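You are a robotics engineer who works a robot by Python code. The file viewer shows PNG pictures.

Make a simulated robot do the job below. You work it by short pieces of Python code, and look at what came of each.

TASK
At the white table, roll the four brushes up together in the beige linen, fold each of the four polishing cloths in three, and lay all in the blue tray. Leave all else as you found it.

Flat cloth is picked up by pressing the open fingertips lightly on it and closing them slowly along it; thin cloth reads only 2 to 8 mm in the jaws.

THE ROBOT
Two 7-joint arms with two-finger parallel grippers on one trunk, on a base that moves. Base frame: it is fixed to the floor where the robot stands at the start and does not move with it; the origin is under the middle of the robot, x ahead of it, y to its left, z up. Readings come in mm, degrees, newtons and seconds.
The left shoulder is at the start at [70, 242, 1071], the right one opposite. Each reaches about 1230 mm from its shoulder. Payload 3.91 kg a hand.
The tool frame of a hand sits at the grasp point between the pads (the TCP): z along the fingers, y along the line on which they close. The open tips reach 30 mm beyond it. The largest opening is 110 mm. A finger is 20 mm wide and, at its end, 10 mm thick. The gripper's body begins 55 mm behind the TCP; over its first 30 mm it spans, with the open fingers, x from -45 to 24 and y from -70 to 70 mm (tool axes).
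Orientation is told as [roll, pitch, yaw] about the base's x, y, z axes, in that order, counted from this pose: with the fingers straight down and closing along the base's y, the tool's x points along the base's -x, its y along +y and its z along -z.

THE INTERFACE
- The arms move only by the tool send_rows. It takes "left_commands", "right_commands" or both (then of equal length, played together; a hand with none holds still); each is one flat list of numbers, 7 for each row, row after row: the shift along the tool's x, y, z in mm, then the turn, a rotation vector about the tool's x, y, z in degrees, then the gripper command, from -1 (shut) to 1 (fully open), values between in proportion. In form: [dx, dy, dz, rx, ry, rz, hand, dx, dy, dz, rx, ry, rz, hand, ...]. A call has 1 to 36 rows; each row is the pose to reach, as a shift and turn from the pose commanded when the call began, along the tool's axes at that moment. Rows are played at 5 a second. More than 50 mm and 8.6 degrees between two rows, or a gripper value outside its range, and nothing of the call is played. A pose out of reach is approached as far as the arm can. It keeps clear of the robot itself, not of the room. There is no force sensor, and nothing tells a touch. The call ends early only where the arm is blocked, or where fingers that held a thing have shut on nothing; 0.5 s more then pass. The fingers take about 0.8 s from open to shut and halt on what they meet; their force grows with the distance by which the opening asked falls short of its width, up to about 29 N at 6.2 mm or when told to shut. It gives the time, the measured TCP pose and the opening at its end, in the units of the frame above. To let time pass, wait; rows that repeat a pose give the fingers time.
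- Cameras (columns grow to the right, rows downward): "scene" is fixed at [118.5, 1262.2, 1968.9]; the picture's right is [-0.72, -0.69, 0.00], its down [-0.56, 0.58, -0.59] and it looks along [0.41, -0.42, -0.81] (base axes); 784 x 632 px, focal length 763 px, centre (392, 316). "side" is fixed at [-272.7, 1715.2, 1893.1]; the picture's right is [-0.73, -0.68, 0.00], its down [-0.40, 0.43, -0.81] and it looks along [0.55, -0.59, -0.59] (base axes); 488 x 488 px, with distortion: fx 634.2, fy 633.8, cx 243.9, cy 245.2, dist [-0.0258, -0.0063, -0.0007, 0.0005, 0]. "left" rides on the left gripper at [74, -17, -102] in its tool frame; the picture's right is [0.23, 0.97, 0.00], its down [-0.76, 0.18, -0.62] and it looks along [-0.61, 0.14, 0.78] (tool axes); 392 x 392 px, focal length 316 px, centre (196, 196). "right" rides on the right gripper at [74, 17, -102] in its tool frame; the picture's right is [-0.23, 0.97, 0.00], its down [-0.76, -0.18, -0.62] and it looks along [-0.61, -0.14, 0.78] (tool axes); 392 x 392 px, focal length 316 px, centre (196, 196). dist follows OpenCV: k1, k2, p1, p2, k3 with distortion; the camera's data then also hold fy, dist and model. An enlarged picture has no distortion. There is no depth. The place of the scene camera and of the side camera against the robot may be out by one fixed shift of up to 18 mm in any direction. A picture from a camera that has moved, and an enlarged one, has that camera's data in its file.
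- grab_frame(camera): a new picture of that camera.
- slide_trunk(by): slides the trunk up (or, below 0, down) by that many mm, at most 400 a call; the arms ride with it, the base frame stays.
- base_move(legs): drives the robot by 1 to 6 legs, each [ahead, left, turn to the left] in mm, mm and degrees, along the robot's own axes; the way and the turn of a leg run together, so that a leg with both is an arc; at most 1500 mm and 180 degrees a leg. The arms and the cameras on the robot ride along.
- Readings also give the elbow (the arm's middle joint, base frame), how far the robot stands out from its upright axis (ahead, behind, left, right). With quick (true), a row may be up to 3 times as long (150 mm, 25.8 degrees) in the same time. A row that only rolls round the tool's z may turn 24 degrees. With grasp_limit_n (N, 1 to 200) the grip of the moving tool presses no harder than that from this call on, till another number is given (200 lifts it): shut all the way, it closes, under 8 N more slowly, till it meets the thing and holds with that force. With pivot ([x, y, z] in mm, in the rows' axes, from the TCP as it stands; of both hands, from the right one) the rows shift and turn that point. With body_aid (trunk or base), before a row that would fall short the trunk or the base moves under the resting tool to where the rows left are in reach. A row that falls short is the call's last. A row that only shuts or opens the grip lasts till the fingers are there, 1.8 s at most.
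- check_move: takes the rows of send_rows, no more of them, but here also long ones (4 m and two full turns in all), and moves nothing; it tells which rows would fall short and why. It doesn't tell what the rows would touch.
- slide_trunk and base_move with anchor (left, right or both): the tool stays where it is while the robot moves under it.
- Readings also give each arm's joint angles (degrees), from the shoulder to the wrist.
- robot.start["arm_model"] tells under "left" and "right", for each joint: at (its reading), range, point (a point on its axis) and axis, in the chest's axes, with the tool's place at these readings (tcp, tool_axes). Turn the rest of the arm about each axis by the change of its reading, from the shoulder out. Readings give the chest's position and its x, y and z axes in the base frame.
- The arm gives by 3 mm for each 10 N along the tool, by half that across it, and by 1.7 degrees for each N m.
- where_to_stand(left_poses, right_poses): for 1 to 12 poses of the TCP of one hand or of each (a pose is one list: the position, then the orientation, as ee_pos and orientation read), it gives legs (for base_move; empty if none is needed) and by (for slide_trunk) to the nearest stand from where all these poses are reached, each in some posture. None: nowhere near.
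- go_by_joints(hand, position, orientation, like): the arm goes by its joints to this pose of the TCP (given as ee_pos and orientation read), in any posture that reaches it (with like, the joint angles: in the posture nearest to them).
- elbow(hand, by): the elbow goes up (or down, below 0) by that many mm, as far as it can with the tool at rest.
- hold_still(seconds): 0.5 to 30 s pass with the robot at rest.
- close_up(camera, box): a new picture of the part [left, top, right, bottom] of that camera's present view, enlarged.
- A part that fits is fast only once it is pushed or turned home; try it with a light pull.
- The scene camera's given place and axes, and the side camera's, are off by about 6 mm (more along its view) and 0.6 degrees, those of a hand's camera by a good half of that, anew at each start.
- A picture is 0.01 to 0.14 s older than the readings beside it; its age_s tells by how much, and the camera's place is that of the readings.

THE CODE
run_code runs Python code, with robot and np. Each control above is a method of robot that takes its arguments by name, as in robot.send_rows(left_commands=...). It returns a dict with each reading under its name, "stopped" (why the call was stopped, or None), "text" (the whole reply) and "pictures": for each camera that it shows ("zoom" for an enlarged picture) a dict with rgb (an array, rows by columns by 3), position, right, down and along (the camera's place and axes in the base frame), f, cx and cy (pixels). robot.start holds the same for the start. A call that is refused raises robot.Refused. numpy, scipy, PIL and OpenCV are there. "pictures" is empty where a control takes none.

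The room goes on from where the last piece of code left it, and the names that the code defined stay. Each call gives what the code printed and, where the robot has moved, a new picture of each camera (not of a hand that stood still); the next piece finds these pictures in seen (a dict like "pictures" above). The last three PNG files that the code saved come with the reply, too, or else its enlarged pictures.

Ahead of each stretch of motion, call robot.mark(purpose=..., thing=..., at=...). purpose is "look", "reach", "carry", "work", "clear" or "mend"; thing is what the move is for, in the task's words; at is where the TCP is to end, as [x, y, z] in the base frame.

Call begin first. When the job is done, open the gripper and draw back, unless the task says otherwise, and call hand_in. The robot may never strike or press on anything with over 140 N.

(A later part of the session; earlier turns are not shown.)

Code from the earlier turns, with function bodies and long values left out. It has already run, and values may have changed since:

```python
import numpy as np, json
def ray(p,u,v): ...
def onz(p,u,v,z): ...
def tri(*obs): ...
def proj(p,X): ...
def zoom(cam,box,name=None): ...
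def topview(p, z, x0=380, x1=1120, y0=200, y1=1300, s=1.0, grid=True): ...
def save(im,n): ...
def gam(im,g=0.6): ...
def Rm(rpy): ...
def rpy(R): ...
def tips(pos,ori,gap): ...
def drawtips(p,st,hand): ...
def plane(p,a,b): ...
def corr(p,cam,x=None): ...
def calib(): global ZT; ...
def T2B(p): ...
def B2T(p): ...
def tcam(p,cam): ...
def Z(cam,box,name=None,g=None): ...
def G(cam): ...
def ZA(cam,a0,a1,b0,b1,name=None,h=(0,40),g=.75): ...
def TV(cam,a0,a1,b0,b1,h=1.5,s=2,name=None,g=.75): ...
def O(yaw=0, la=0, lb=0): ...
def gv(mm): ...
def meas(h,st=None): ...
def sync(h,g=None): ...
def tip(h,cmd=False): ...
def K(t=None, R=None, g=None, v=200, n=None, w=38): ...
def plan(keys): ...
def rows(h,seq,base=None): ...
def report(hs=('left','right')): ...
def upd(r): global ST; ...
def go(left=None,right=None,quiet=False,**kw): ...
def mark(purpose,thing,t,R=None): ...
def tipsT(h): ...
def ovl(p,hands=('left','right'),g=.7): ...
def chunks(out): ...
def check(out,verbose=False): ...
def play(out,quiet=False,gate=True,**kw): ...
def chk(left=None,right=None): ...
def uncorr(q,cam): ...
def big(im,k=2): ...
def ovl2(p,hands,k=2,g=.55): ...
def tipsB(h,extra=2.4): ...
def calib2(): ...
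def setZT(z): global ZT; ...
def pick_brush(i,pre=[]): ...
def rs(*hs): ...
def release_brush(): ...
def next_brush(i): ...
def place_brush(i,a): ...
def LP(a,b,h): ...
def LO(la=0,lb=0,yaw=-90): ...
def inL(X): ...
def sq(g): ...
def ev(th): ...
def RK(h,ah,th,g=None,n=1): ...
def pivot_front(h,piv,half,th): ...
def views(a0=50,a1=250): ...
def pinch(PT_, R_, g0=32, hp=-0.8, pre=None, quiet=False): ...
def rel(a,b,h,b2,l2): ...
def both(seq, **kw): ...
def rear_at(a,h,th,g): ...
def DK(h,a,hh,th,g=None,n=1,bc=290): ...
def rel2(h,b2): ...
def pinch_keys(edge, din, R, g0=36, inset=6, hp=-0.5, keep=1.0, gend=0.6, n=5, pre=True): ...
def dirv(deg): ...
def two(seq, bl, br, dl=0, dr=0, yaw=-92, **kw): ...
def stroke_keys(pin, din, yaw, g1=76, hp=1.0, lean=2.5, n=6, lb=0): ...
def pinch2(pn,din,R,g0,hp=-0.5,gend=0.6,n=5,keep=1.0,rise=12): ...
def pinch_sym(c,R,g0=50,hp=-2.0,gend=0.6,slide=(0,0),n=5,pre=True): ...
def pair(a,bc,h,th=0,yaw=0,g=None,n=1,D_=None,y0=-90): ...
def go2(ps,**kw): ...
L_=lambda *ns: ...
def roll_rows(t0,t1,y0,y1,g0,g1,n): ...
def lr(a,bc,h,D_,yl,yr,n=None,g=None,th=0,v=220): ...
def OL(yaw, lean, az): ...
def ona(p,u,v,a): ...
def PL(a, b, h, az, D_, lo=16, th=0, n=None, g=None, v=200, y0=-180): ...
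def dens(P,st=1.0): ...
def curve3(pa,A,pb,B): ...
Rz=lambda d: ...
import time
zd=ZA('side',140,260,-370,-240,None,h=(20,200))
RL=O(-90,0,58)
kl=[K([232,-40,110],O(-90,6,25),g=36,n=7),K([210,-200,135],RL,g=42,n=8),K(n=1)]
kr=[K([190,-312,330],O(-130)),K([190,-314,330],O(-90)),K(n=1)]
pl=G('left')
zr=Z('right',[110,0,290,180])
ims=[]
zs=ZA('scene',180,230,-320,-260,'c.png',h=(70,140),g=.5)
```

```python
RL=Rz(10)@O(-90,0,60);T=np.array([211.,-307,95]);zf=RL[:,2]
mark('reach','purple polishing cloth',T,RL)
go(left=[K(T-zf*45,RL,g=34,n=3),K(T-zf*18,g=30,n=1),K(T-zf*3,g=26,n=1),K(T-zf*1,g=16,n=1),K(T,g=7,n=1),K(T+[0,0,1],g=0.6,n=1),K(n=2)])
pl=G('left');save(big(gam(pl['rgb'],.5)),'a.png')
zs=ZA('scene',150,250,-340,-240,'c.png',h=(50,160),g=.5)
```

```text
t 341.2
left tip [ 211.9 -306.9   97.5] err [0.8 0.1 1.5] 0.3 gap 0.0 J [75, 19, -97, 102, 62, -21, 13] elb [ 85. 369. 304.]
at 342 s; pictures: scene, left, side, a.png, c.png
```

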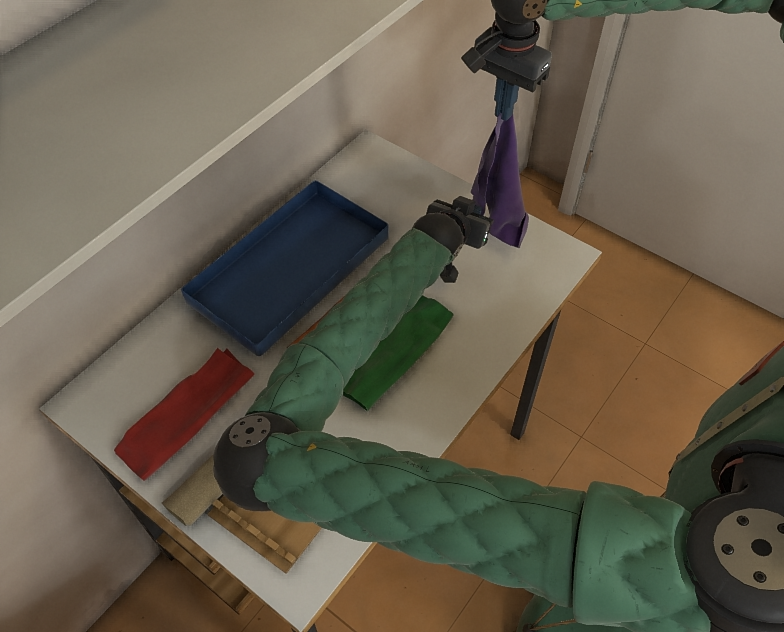

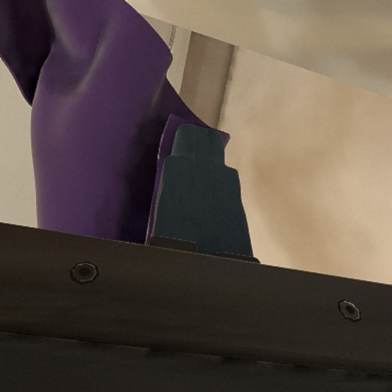

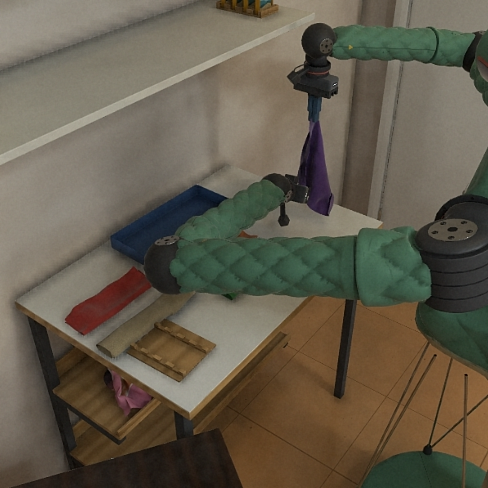

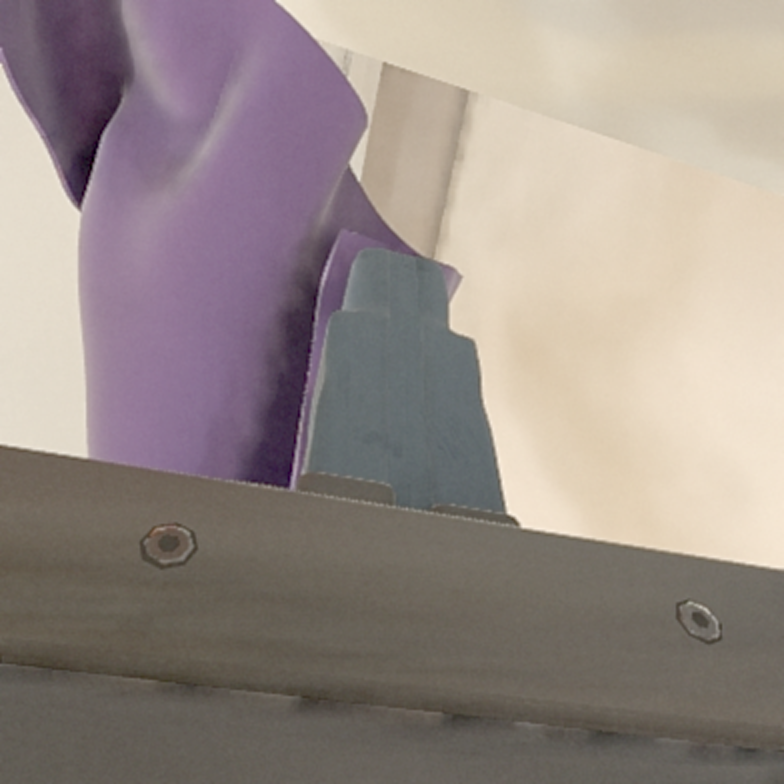

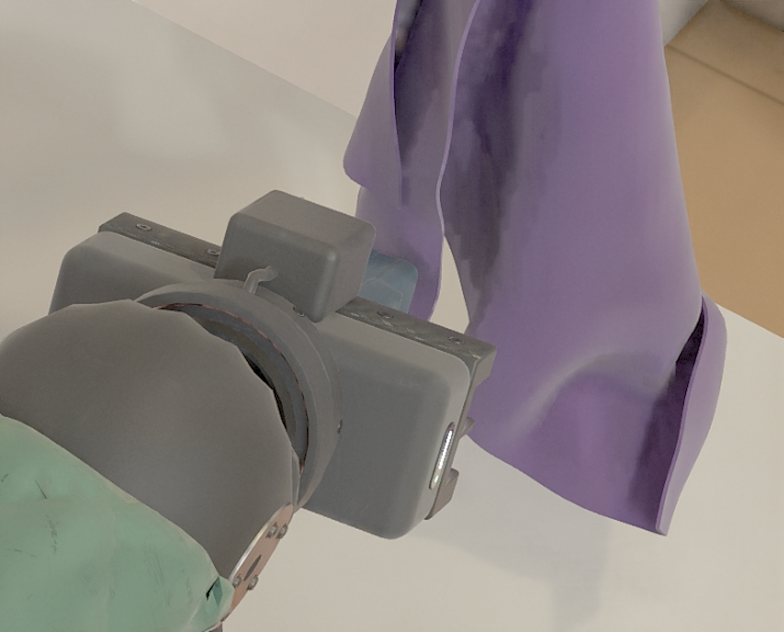

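```python
mark('mend','purple polishing cloth',T-zf*45,RL)
go(left=[K(T-zf*22,g=4,n=1),K(T-zf*48-[0,0,12],g=44,n=3)])
time.sleep(2)
```

```text
t 343.0
left tip [ 204.5 -266.3  108.4] err [ 0.6 -0.2  1.3] 0.2 gap 44.0 J [76, 24, -98, 106, 62, -21, 12] elb [ 74. 409. 314.]
at 343 s; pictures: scene, left, side
```

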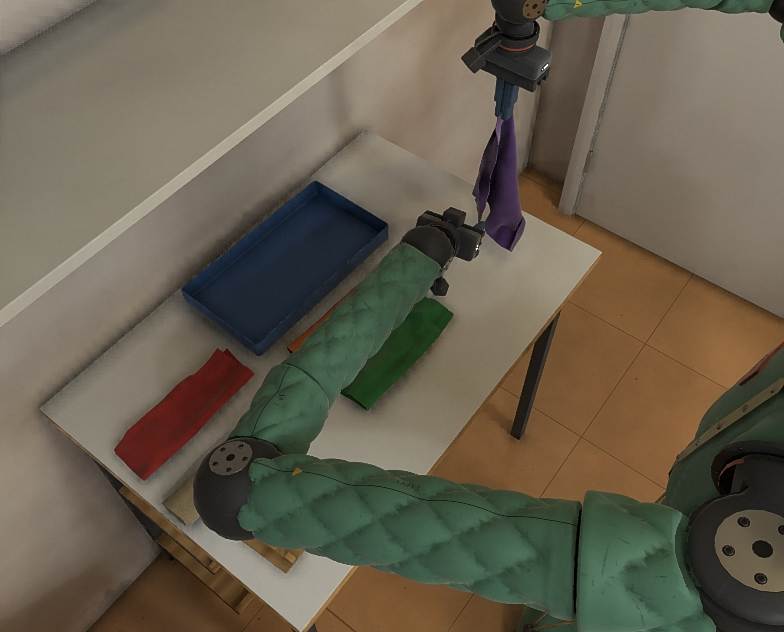

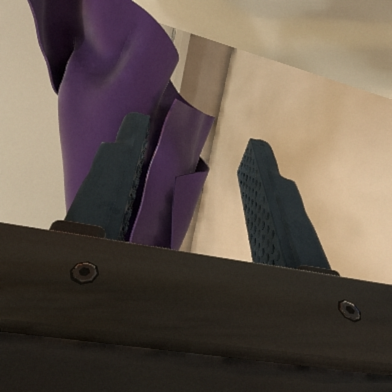

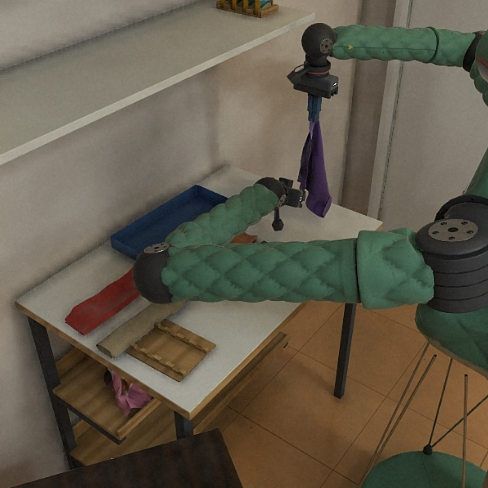

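```python
time.sleep(2)
zl=Z('left',[100,20,300,220]);save(big(gam(zl['rgb'],.5)),'a.png')
zr=Z('right',[160,0,260,100]);save(big(gam(zr['rgb'],.5)),'b.png')
zs=ZA('scene',180,230,-320,-260,'c.png',h=(70,140),g=.5)
```

```text
at 346 s; pictures: a.png, b.png, c.png
```

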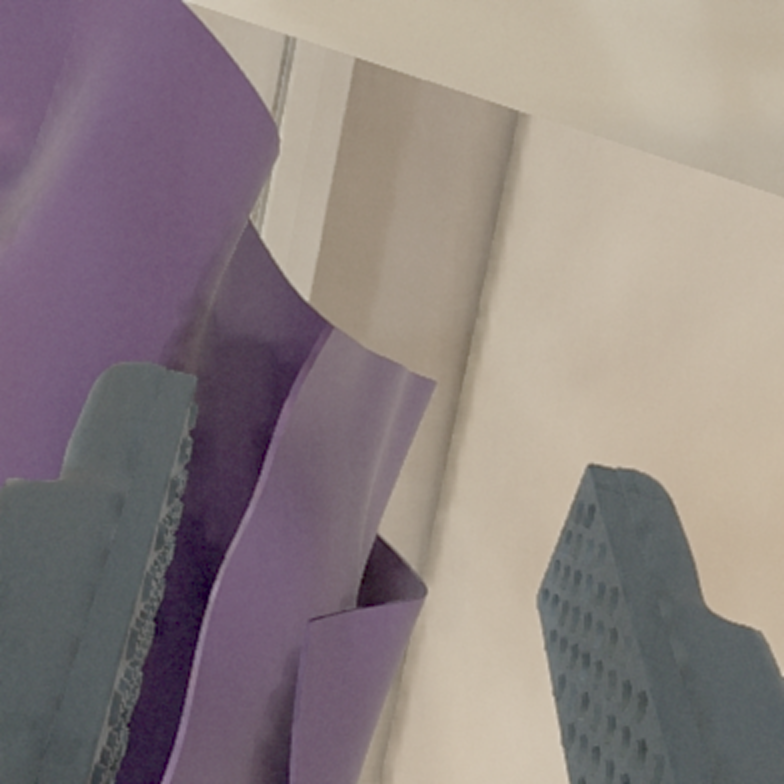

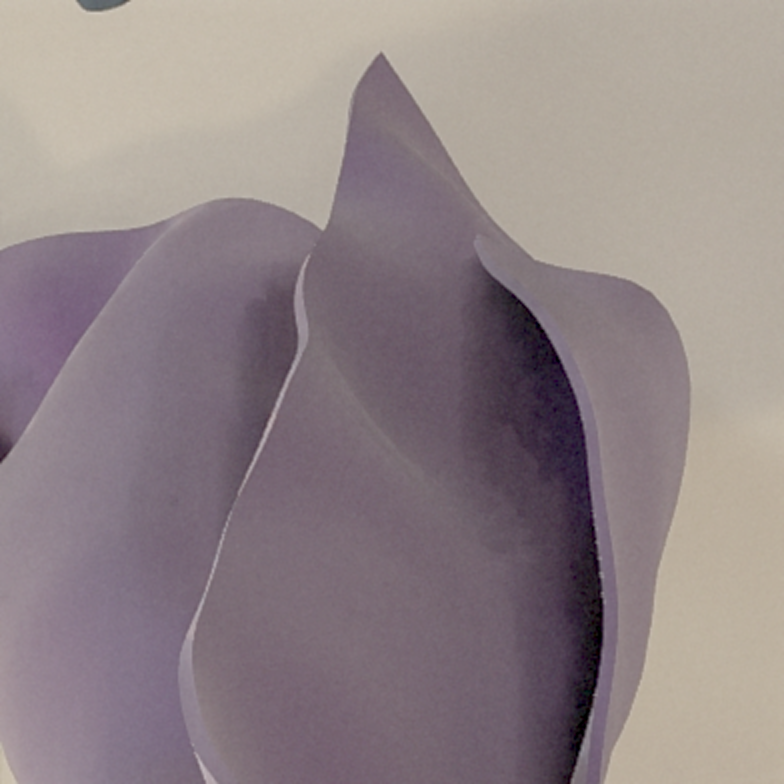

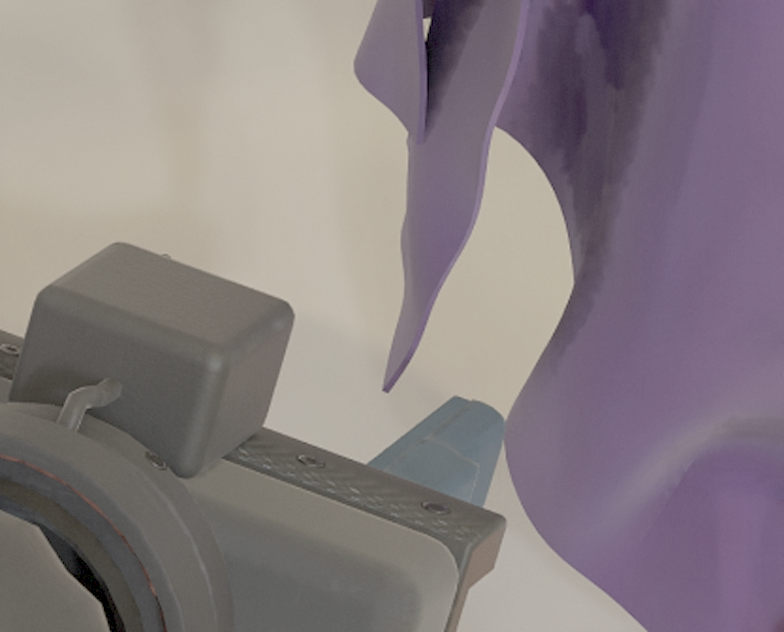

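```python
print('C4',tri((zs,386,391),(zl,334/2,325/2),(zr,381/2,52/2)))
print('C2',tri((zs,421,143),(zl,308/2,621/2),(zr,478/2,236/2)))
A=[(412,358),(430,310),(455,262),(476,225),(488,150),(505,90),(524,20)]
B=np.array([(334,325),(290,400),(262,475),(235,535),(212,590),(195,670),(168,783)])/2
for a,r in zip(A,curve3(zs,A,zl,B)): print('side',a,r)
A=np.array([(365,348),(405,368),(436,381)])/2
B=np.array([(381,52),(420,115),(460,180),(500,232),(535,262),(600,330),(660,420)])/2
for a,r in zip(A,curve3(zl,A,zr,B)): print('low',a,r)
B=[(386,391),(392,345),(404,295),(401,245),(407,205),(408,140),(410,60)]
for a,r in zip(A,curve3(zl,A,zs,B)): print('low',a,r)
```

```text
C4 (array([ 204.9, -290.2,   87.1]), [1.0, 3.5, 3.0])
C2 (array([ 212.7, -305.8,  128.4]), [0.7, 2.9, 2.4])
side (412, 358) [array([ 186., -262.,  133.])]
side (430, 310) [array([ 187., -267.,  139.])]
side (455, 262) [array([ 188., -276.,  142.])]
side (476, 225) [array([ 190., -285.,  142.])]
side (488, 150) [array([ 192., -291.,  152.])]
side (505, 90) [array([ 194., -301.,  155.])]
side (524, 20) [array([ 198., -313.,  159.])]
low [182.5 174. ] [array([ 207., -289.,   89.])]
low [202.5 184. ] [array([ 219., -314.,   87.])]
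low [218.  190.5] [array([ 229., -327.,   86.])]
low [182.5 174. ] [array([ 207., -293.,   88.])]
low [202.5 184. ] [array([ 221., -319.,   86.])]
low [218.  190.5] [array([ 234., -339.,   85.])]
at 346 s; pictures: none, as the robot has not moved
```

```python
RL=Rz(29)@O(-90,0,62);T=np.array([212.,-307.5,95]);zf=RL[:,2]
go(left=[K(T-zf*38-[0,0,4],RL,g=40,n=3),K(T,n=3)])
zl=Z('left',[100,40,300,240]);save(big(gam(zl['rgb'],.5)),'a.png')
zr=Z('right',[150,0,270,120]);save(big(gam(zr['rgb'],.5)),'b.png')
```

```text
t 347.6
left tip [ 212.1 -307.6   95.5] err [ 0.  -0.1  0.4] 0.1 gap 40.9 J [58, 18, -81, 107, 27, -41, 37] elb [ 28. 358. 168.]
at 348 s; pictures: scene, left, side, a.png, b.png
```

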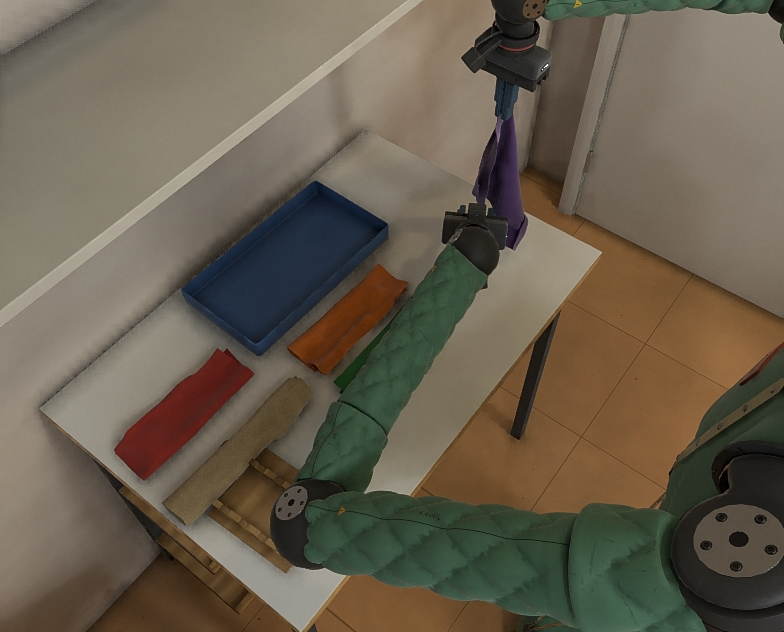

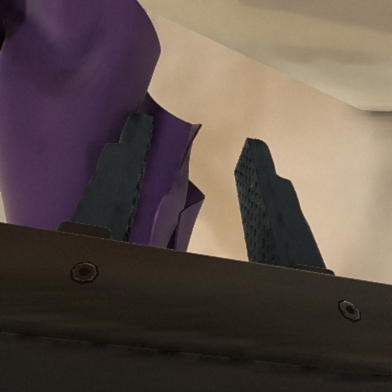

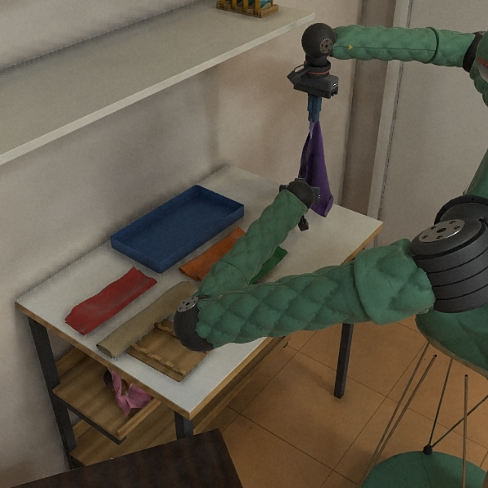

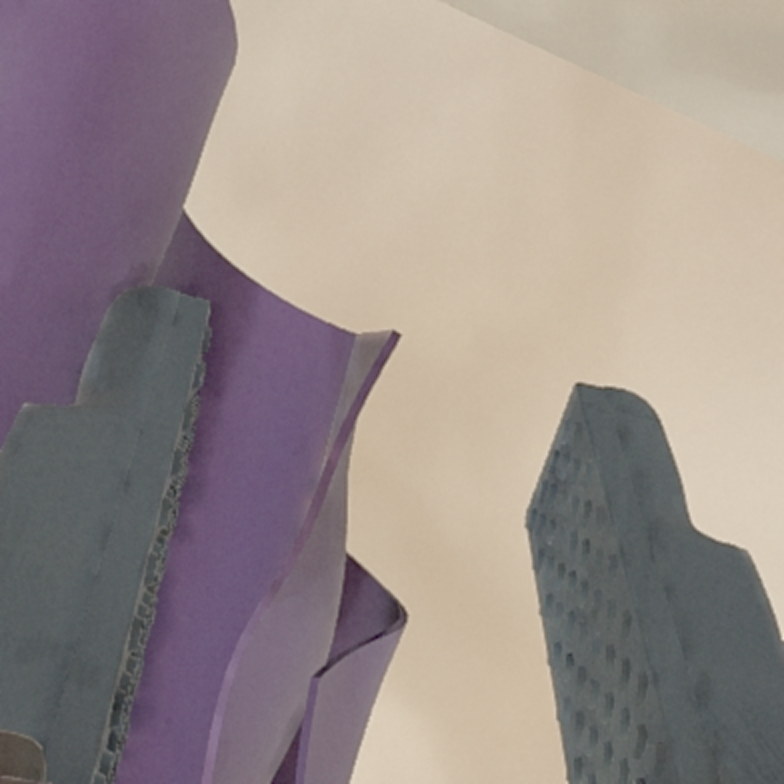

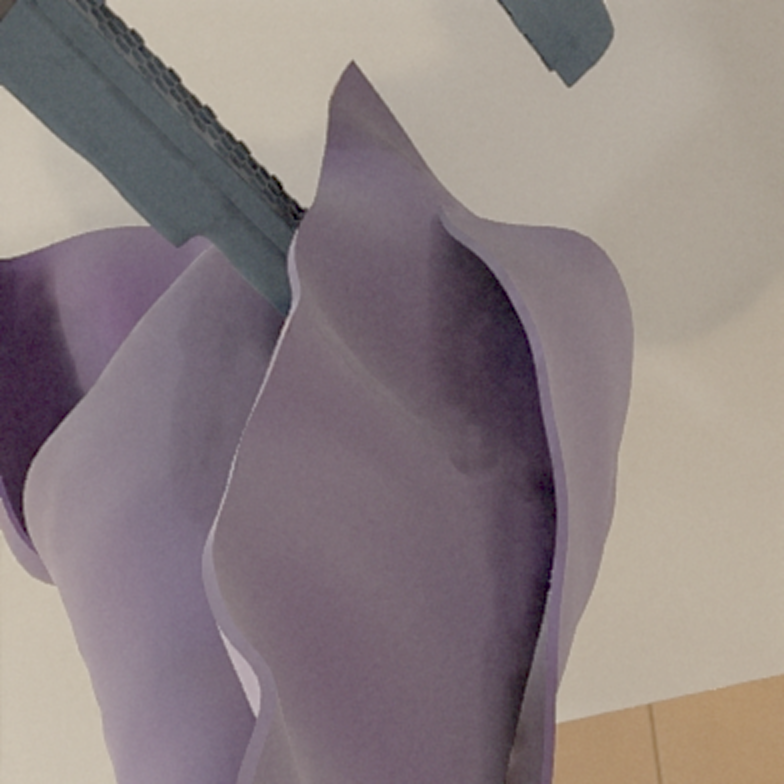

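```python
go(left=[K(T+zf*1.5,g=28,n=1),K(T+zf*3,g=16,n=1),K(T+zf*3.5+[0,0,.5],g=7,n=1),K(T+zf*3.5+[0,0,1.5],g=0.6,n=1),K(n=2)])
zl=Z('left',[100,40,300,240]);save(big(gam(zl['rgb'],.5)),'a.png')
zr=Z('right',[150,0,270,120]);save(big(gam(zr['rgb'],.5)),'b.png')
```

```text
t 349.4
left tip [ 214.2 -310.4   95.7] err [ 0.7 -0.2  0.9] 0.1 gap 2.0 J [58, 18, -81, 107, 27, -41, 37] elb [ 30. 355. 168.]
at 350 s; pictures: scene, left, side, a.png, b.png
```

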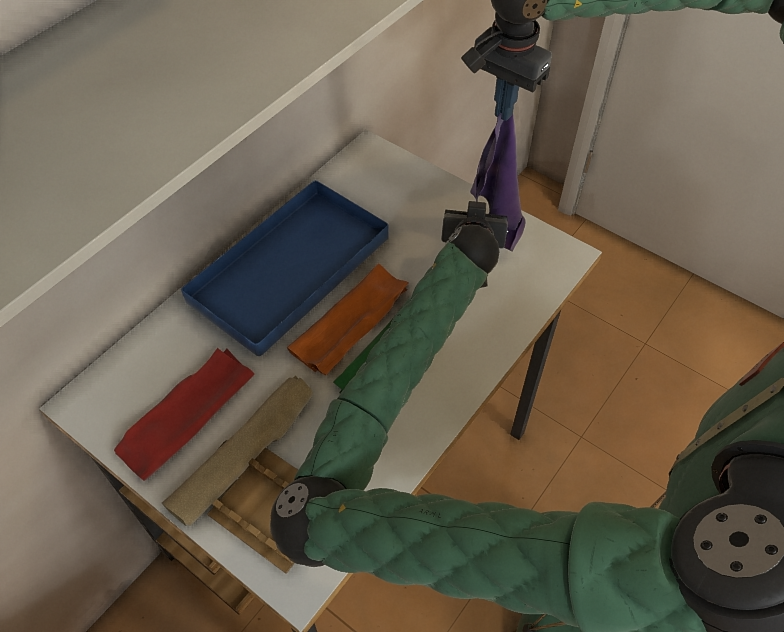

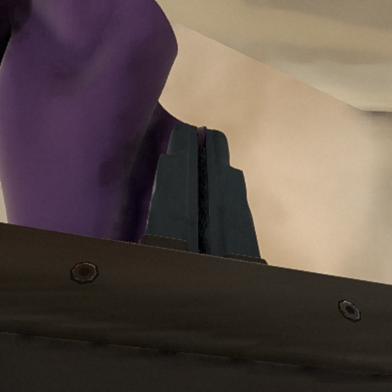

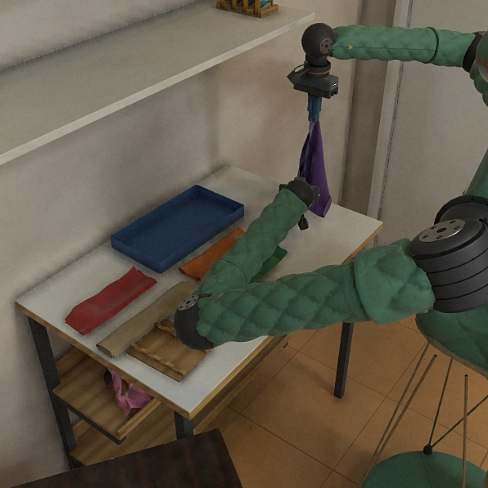

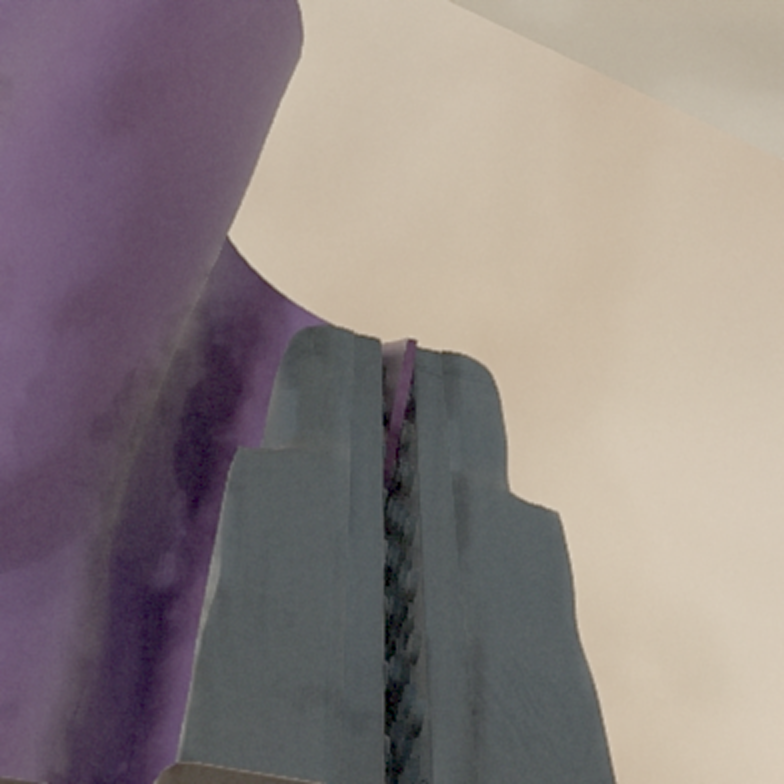

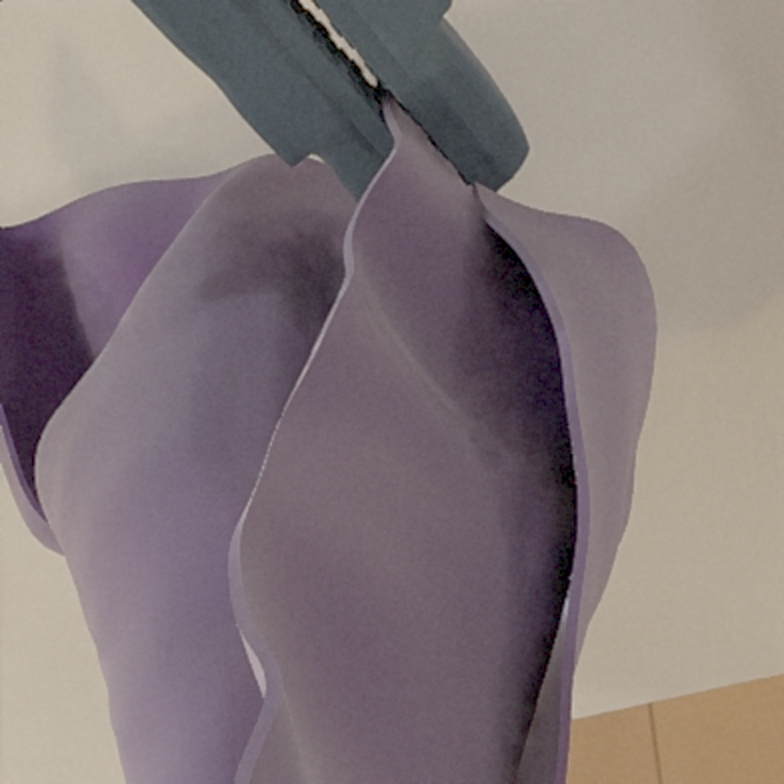

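```python
print('floor corner',onz(G('scene'),530,168,-800).round(0),onz(G('scene'),575,213,-800).round(0))
def edgeK(M,phi,RLk,RRk,L=212,n=None,az=0):
    e=np.array([np.sin(np.radians(az))*np.cos(np.radians(phi)),np.sin(np.radians(phi)),-np.cos(np.radians(phi))]);e/=np.linalg.norm(e)
    PLp=np.array(M)+e*L/2;PRp=np.array(M)-e*L/2
    return K(PLp+10*RLk[:,0]+26*RLk[:,2],RLk,n=n),K(PRp-12*RRk[:,0],RRk,n=n)
ps=[]
for s in np.linspace(0,1,11)[1:]:
    M=np.array([197,-298,224.])+np.array([-120,1,0])*s**1.3+np.array([0,0,62])*min(1,s*1.4)
    ps.append(edgeK(M,2+88*s,Rz(29*max(0,1-1.6*s))@O(-90,0,62-72*s),O(-90,0,-35*s),az=4*(1-s),n=1))
ps.append((K(n=2),K(n=2)))
mark('work','purple polishing cloth',ps[-2][0]['t'],O(-90,0,-10))
go2(ps)
pl=G('left');pr=G('right')
save(np.hstack([big(gam(pl['rgb'],.55)),big(gam(pr['rgb'],.55))]),'a.png')
zs=ZA('scene',40,120,-440,-160,'c.png',h=(0,300),g=.55)
```

```text
floor corner [  587. -1362.  -800.] [  345. -1264.  -800.]
t 353.4
left tip [  77.1 -176.1  262.8] err [0.1 0.4 0.6] 0.3 gap 2.0 J [101, 10, -96, 111, 100, -92, 10] elb [111. 286. 546.]
right tip [  76.2 -411.7  279.1] err [-0.9  1.1 -0.1] 0.3 gap 2.0 J [82, 88, -78, 124, -60, 72, -57] elb [-358. -801.  442.]
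at 354 s; pictures: scene, right, left, side, a.png, c.png
```

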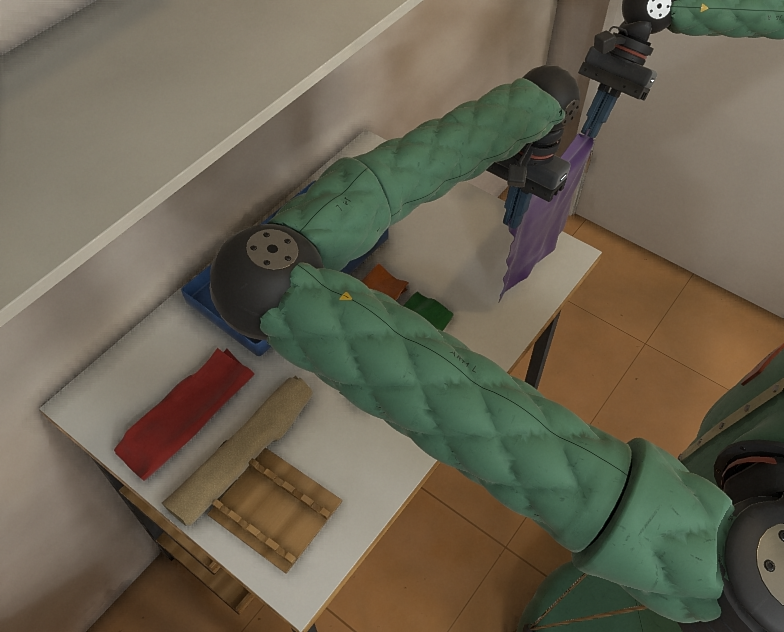

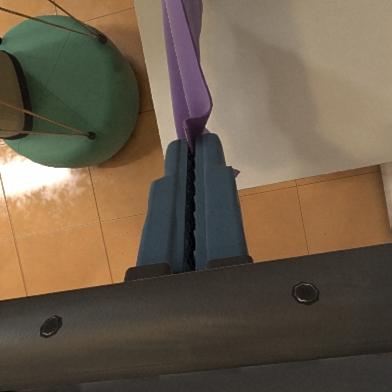

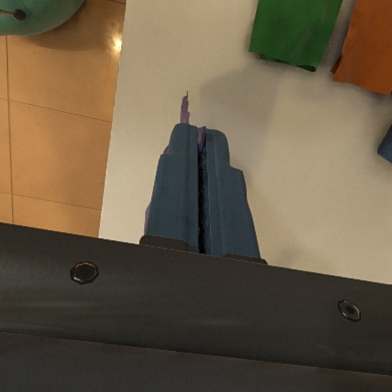

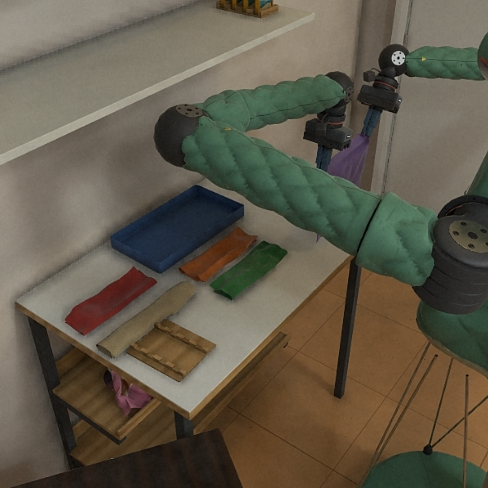

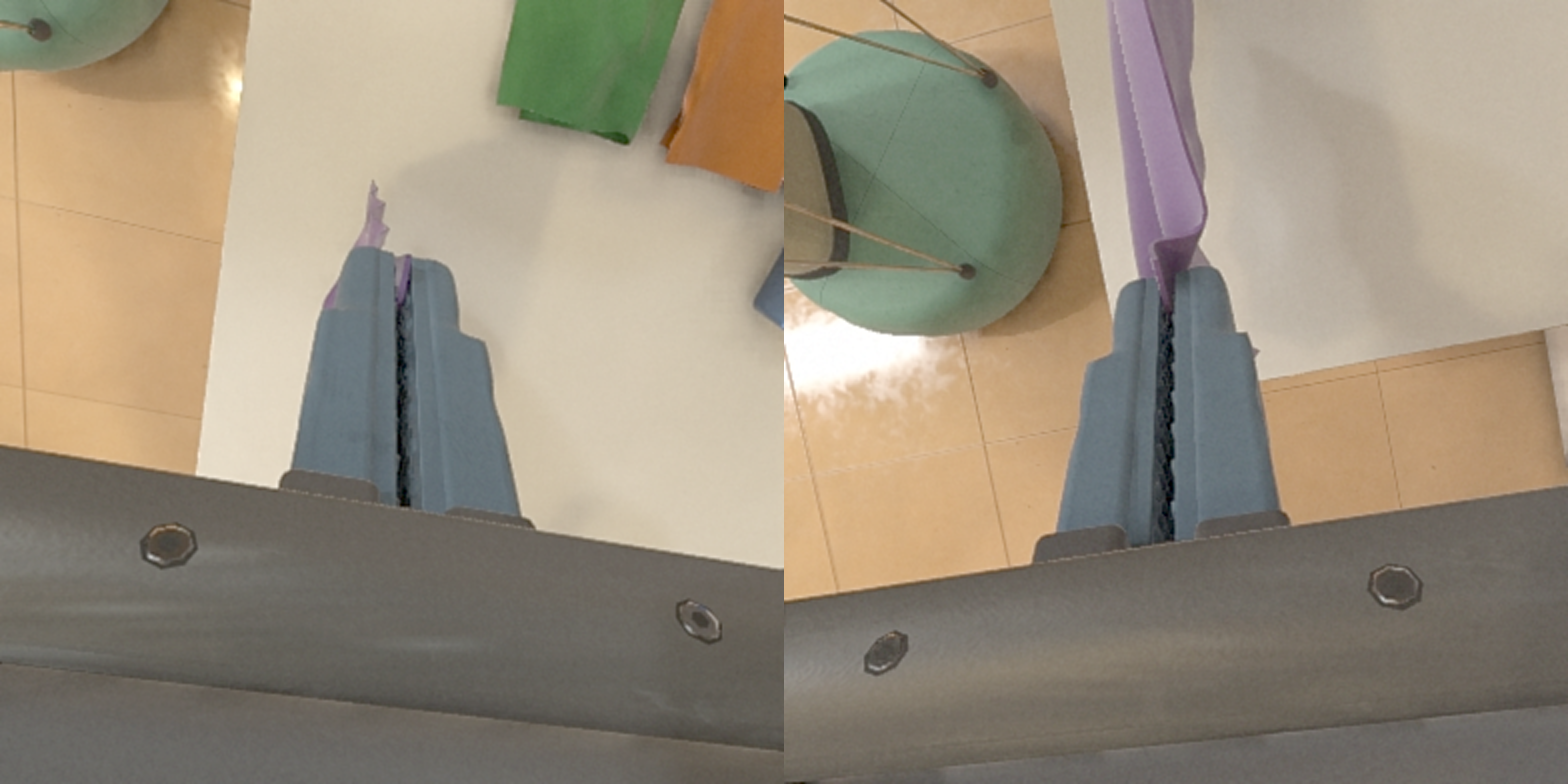

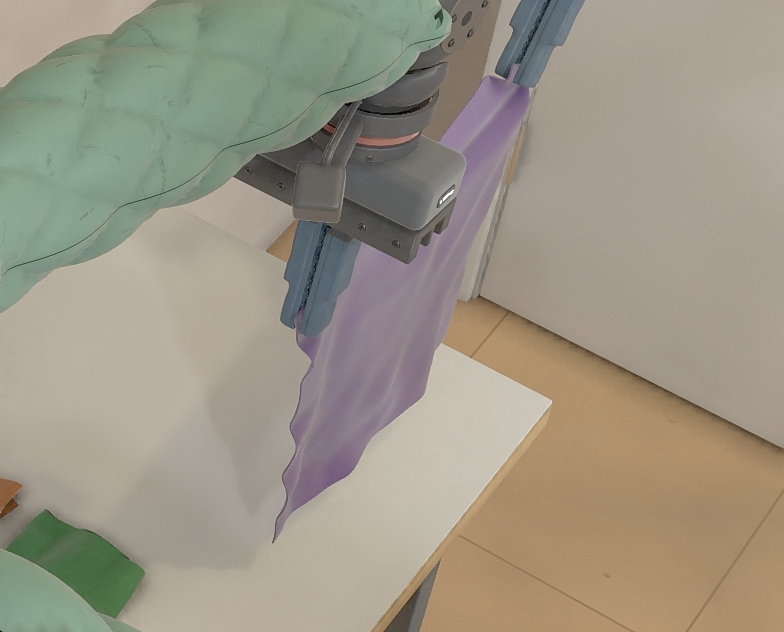

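```python
print('BL',tri((zs,273,543),(pl,374/2,180/2)))
mark('work','purple polishing cloth',[312,-176,6],O(-90,20,-10))
ps=[]
for a,hl,hr,th in [(70,246,262,0),(70,224,240,0),(80,205,221,2),(102,181,197,4),(132,151,167,7),(166,118,133,10),(200,85,99,13),(234,54,66,16),(266,28,38,19),(292,13,20,20),(310,7,12,20)]:
    ps.append((K([a,-175,hl],O(-90,th,-10),n=1),K([a,-412,hr],O(-90,th,-35),n=1)))
go2(ps)
pl=G('left');pr=G('right')
save(np.hstack([big(gam(pl['rgb'],.55)),big(gam(pr['rgb'],.55))]),'a.png')
zs=TV('scene',30,360,-450,-140,h=2,s=2.2,name='c.png',g=.6)
```

```text
BL (array([  79.8, -192.8,   33.8]), [1.0, 1.0])
t 357.7
left tip [ 308.4 -176.3    9.1] err [-1.7 -1.3  2.1] 0.2 gap 2.0 J [82, 1, -103, 63, 101, -92, -30] elb [118. 201. 360.]
right tip [ 308.9 -411.9   12.8] err [-1.2  0.   0.8] 0.4 gap 2.0 J [72, 56, -90, 78, -57, 78, -71] elb [ -95. -687.  340.]
at 358 s; pictures: scene, right, left, side, a.png, c.png
```

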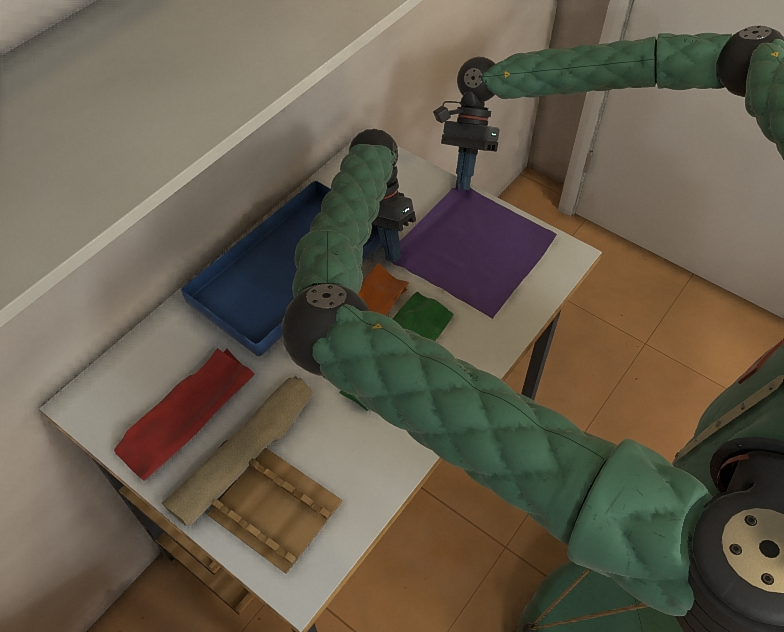

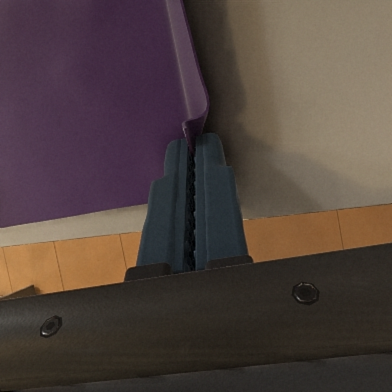

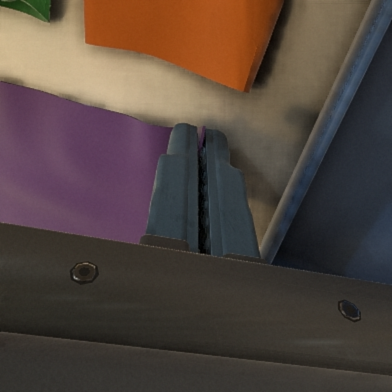

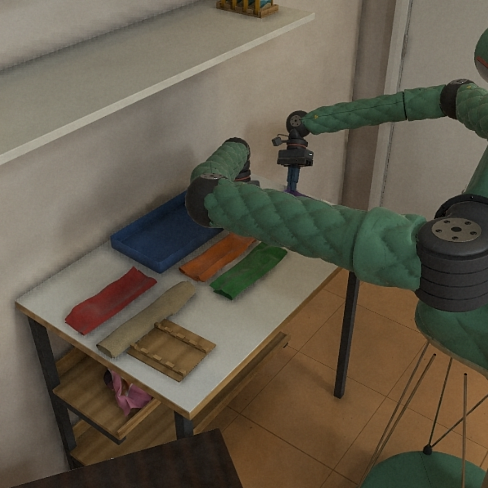

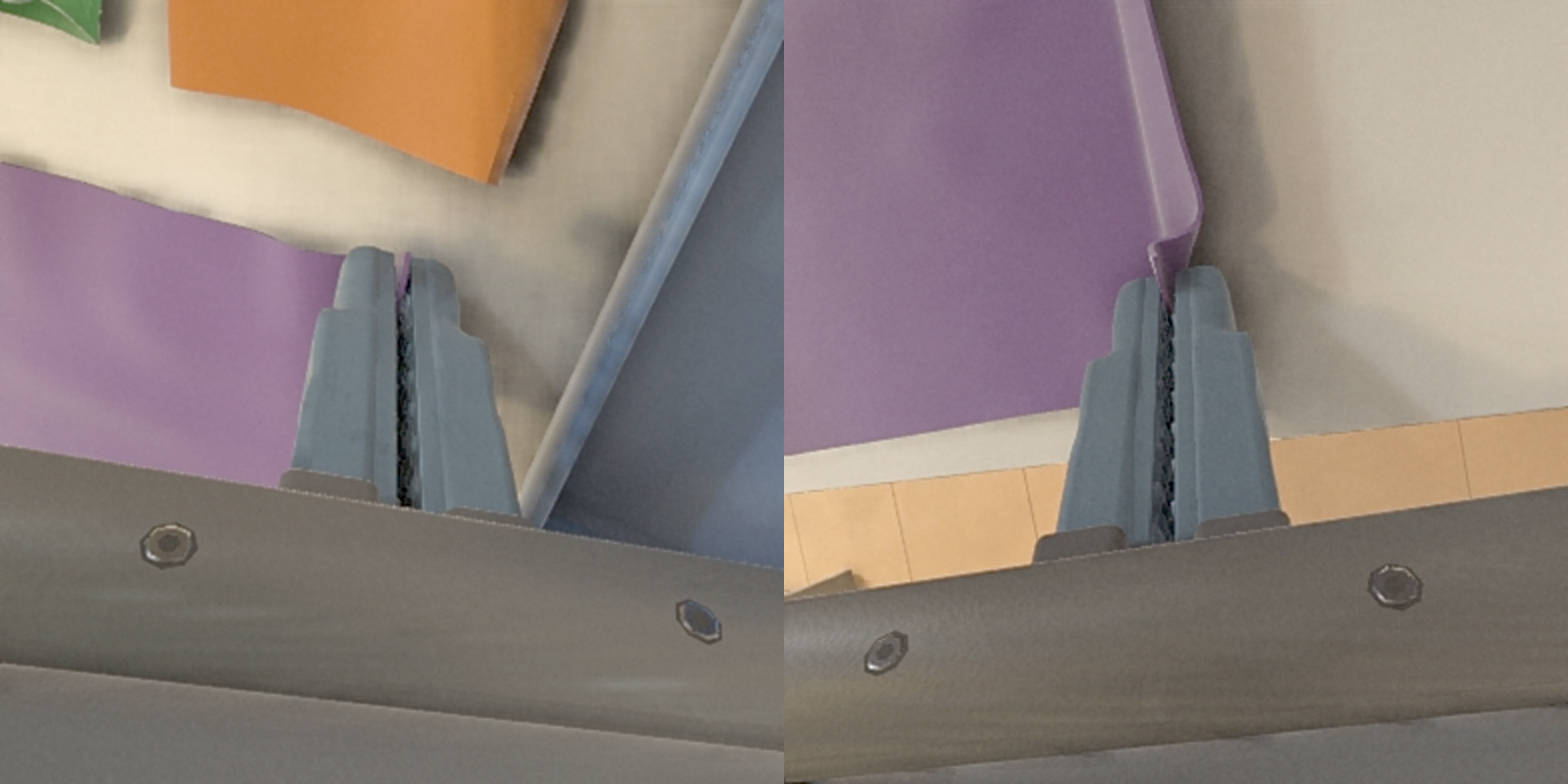

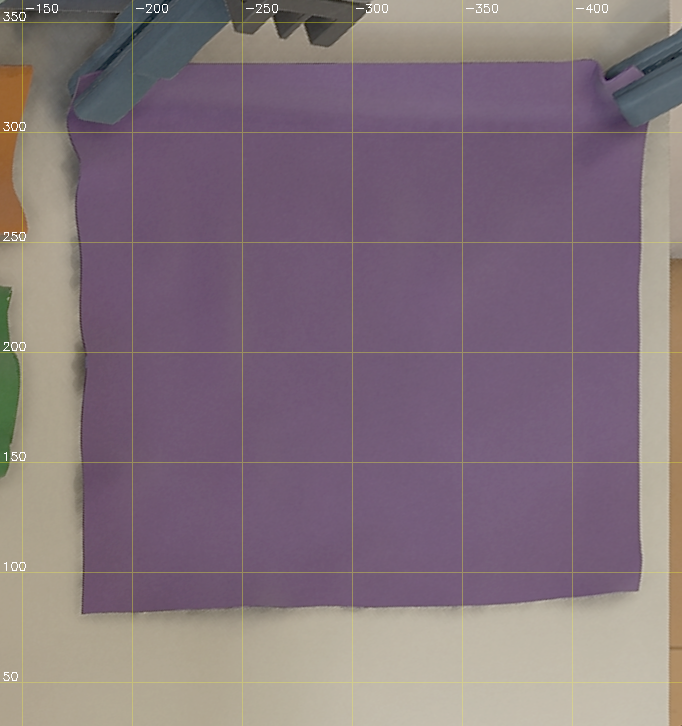

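```python
mark('reach','purple polishing cloth',[164,-205,0],O(-90))
kl=[K([314,-175,10],g=10,n=1),K([321,-175,18],g=18,n=1),K([328,-177,38],g=22,n=1),K([300,-184,58],O(-90,12,-6),g=32),K([200,-203,46],O(-90,2,0),g=48),K([164,-208,28],O(-90),g=54)]
kr=[K([314,-413,14],g=10,n=1),K([321,-417,22],g=18,n=1),K([328,-422,40],g=22,n=1),K([300,-416,60],O(-90,12,-24),g=32),K([204,-400,46],O(-90,2,-4),g=48),K([169,-395,28],O(-90),g=54)]
kl+=pinch_sym((164,-208),O(-90),g0=54,hp=-1.8,slide=(0,-6),n=5)
kr+=pinch_sym((169,-395),O(-90),g0=54,hp=-1.8,slide=(0,-6),n=5)
go(left=kl,right=kr)
pl=G('left');pr=G('right')
save(np.hstack([big(gam(pl['rgb'],.55)),big(gam(pr['rgb'],.55))]),'a.png')
```

```text
t 362.2
left tip [ 163.9 -215.2    1. ] err [-0.1 -1.3  1.4] 0.1 gap 3.1 J [84, 8, -107, 96, 82, -73, 0] elb [119. 264. 380.]
right tip [ 169.  -400.9    1.3] err [-0.   0.1  1.7] 0.2 gap 2.2 J [79, 66, -102, 114, -104, 72, -39] elb [-167. -741.  390.]
at 362 s; pictures: scene, right, left, side, a.png
```

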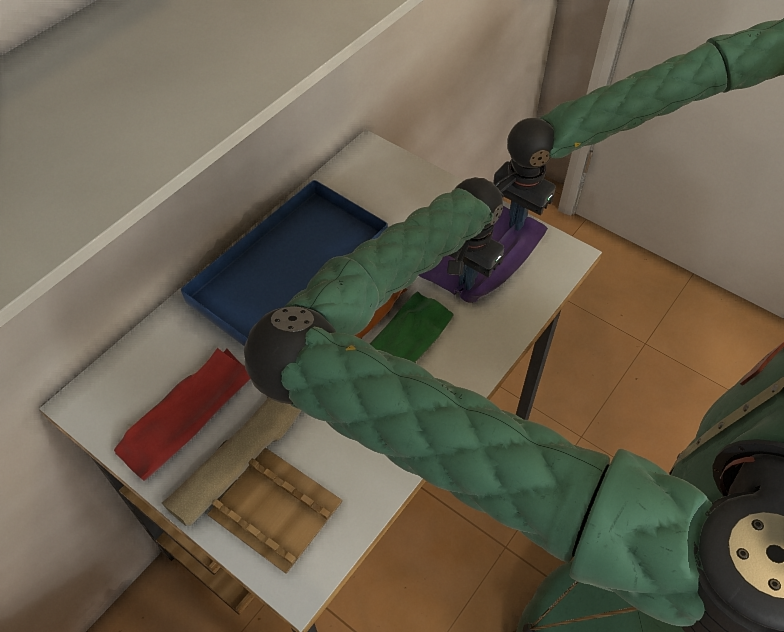

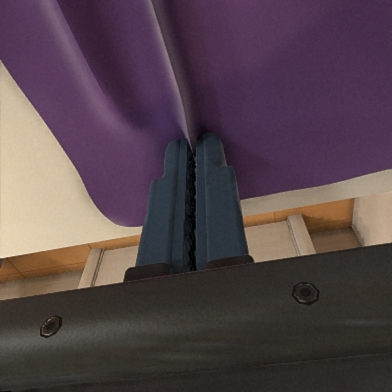

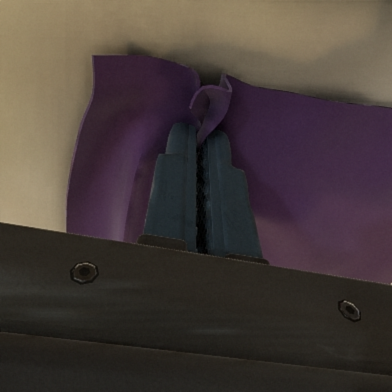

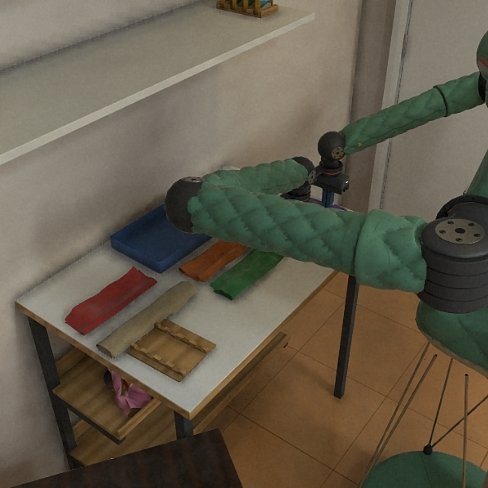

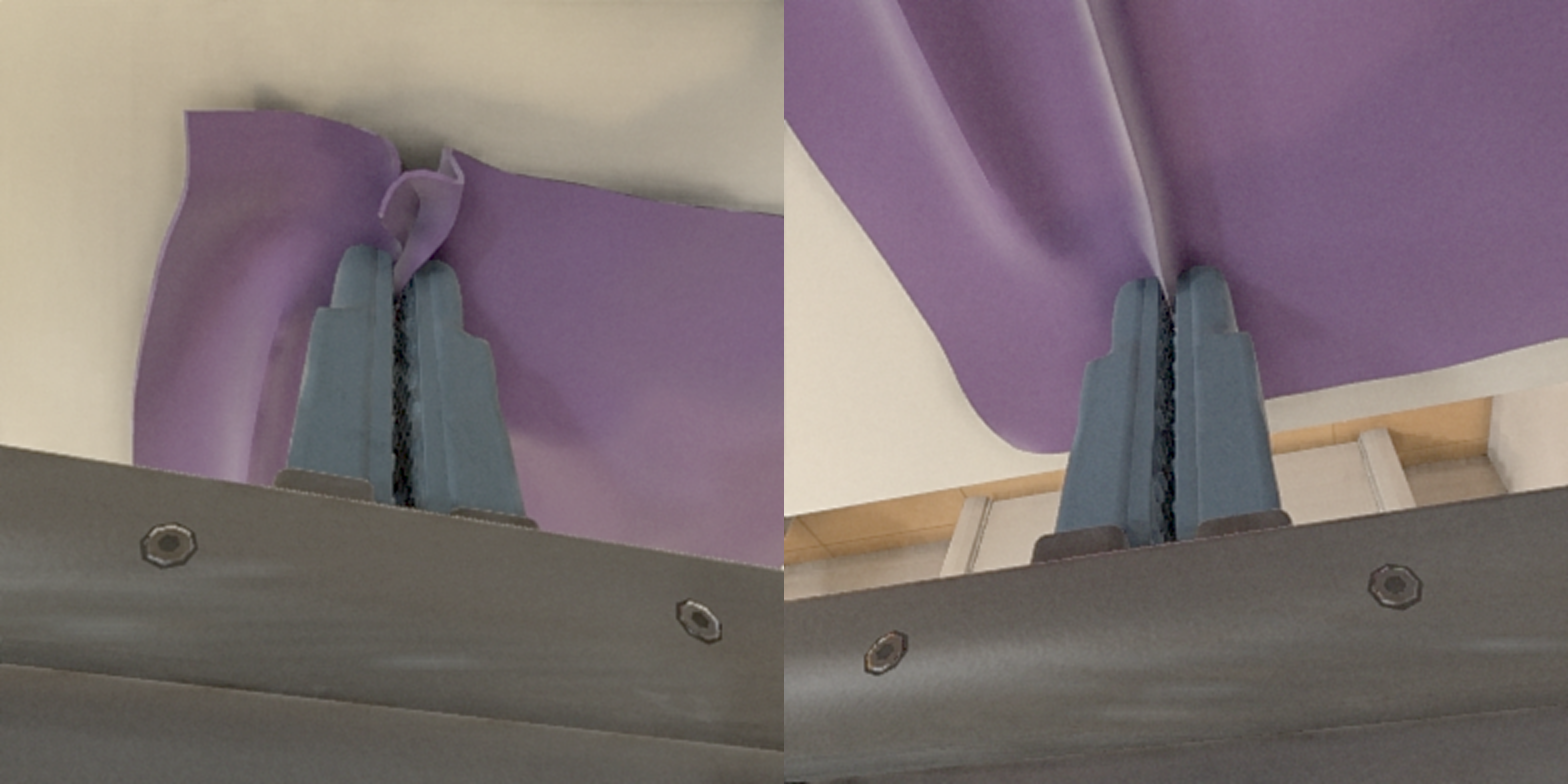

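```python
bc=-302;D=187
mark('work','purple polishing cloth',[215,-208,194],O(-90))
go2([(K([164,-214,12],n=2),K([169,-401,12],n=2)),pair(170,-306,45,n=2),pair(186,-304,105,n=2),pair(204,bc,162,n=2),pair(213,bc,188,n=1),pair(215,bc,194,n=1),pair(215,bc,194,n=2)])
time.sleep(1.5)
pl=G('left');pr=G('right')
save(np.hstack([big(gam(pl['rgb'],.55)),big(gam(pr['rgb'],.55))]),'a.png')
zs=ZA('scene',170,260,-440,-160,'c.png',h=(0,200),g=.55)
```

```text
t 364.7
left tip [ 214.4 -209.3  194.9] err [-0.6 -0.8  0.9] 0.0 gap 2.8 J [95, 10, -98, 96, 94, -83, -5] elb [119. 286. 482.]
right tip [ 213.5 -395.8  194.4] err [-1.5 -0.3  0.4] 0.2 gap 2.2 J [93, 66, -95, 114, -91, 87, -41] elb [-157. -739.  450.]
at 367 s; pictures: scene, right, left, side, a.png, c.png
```

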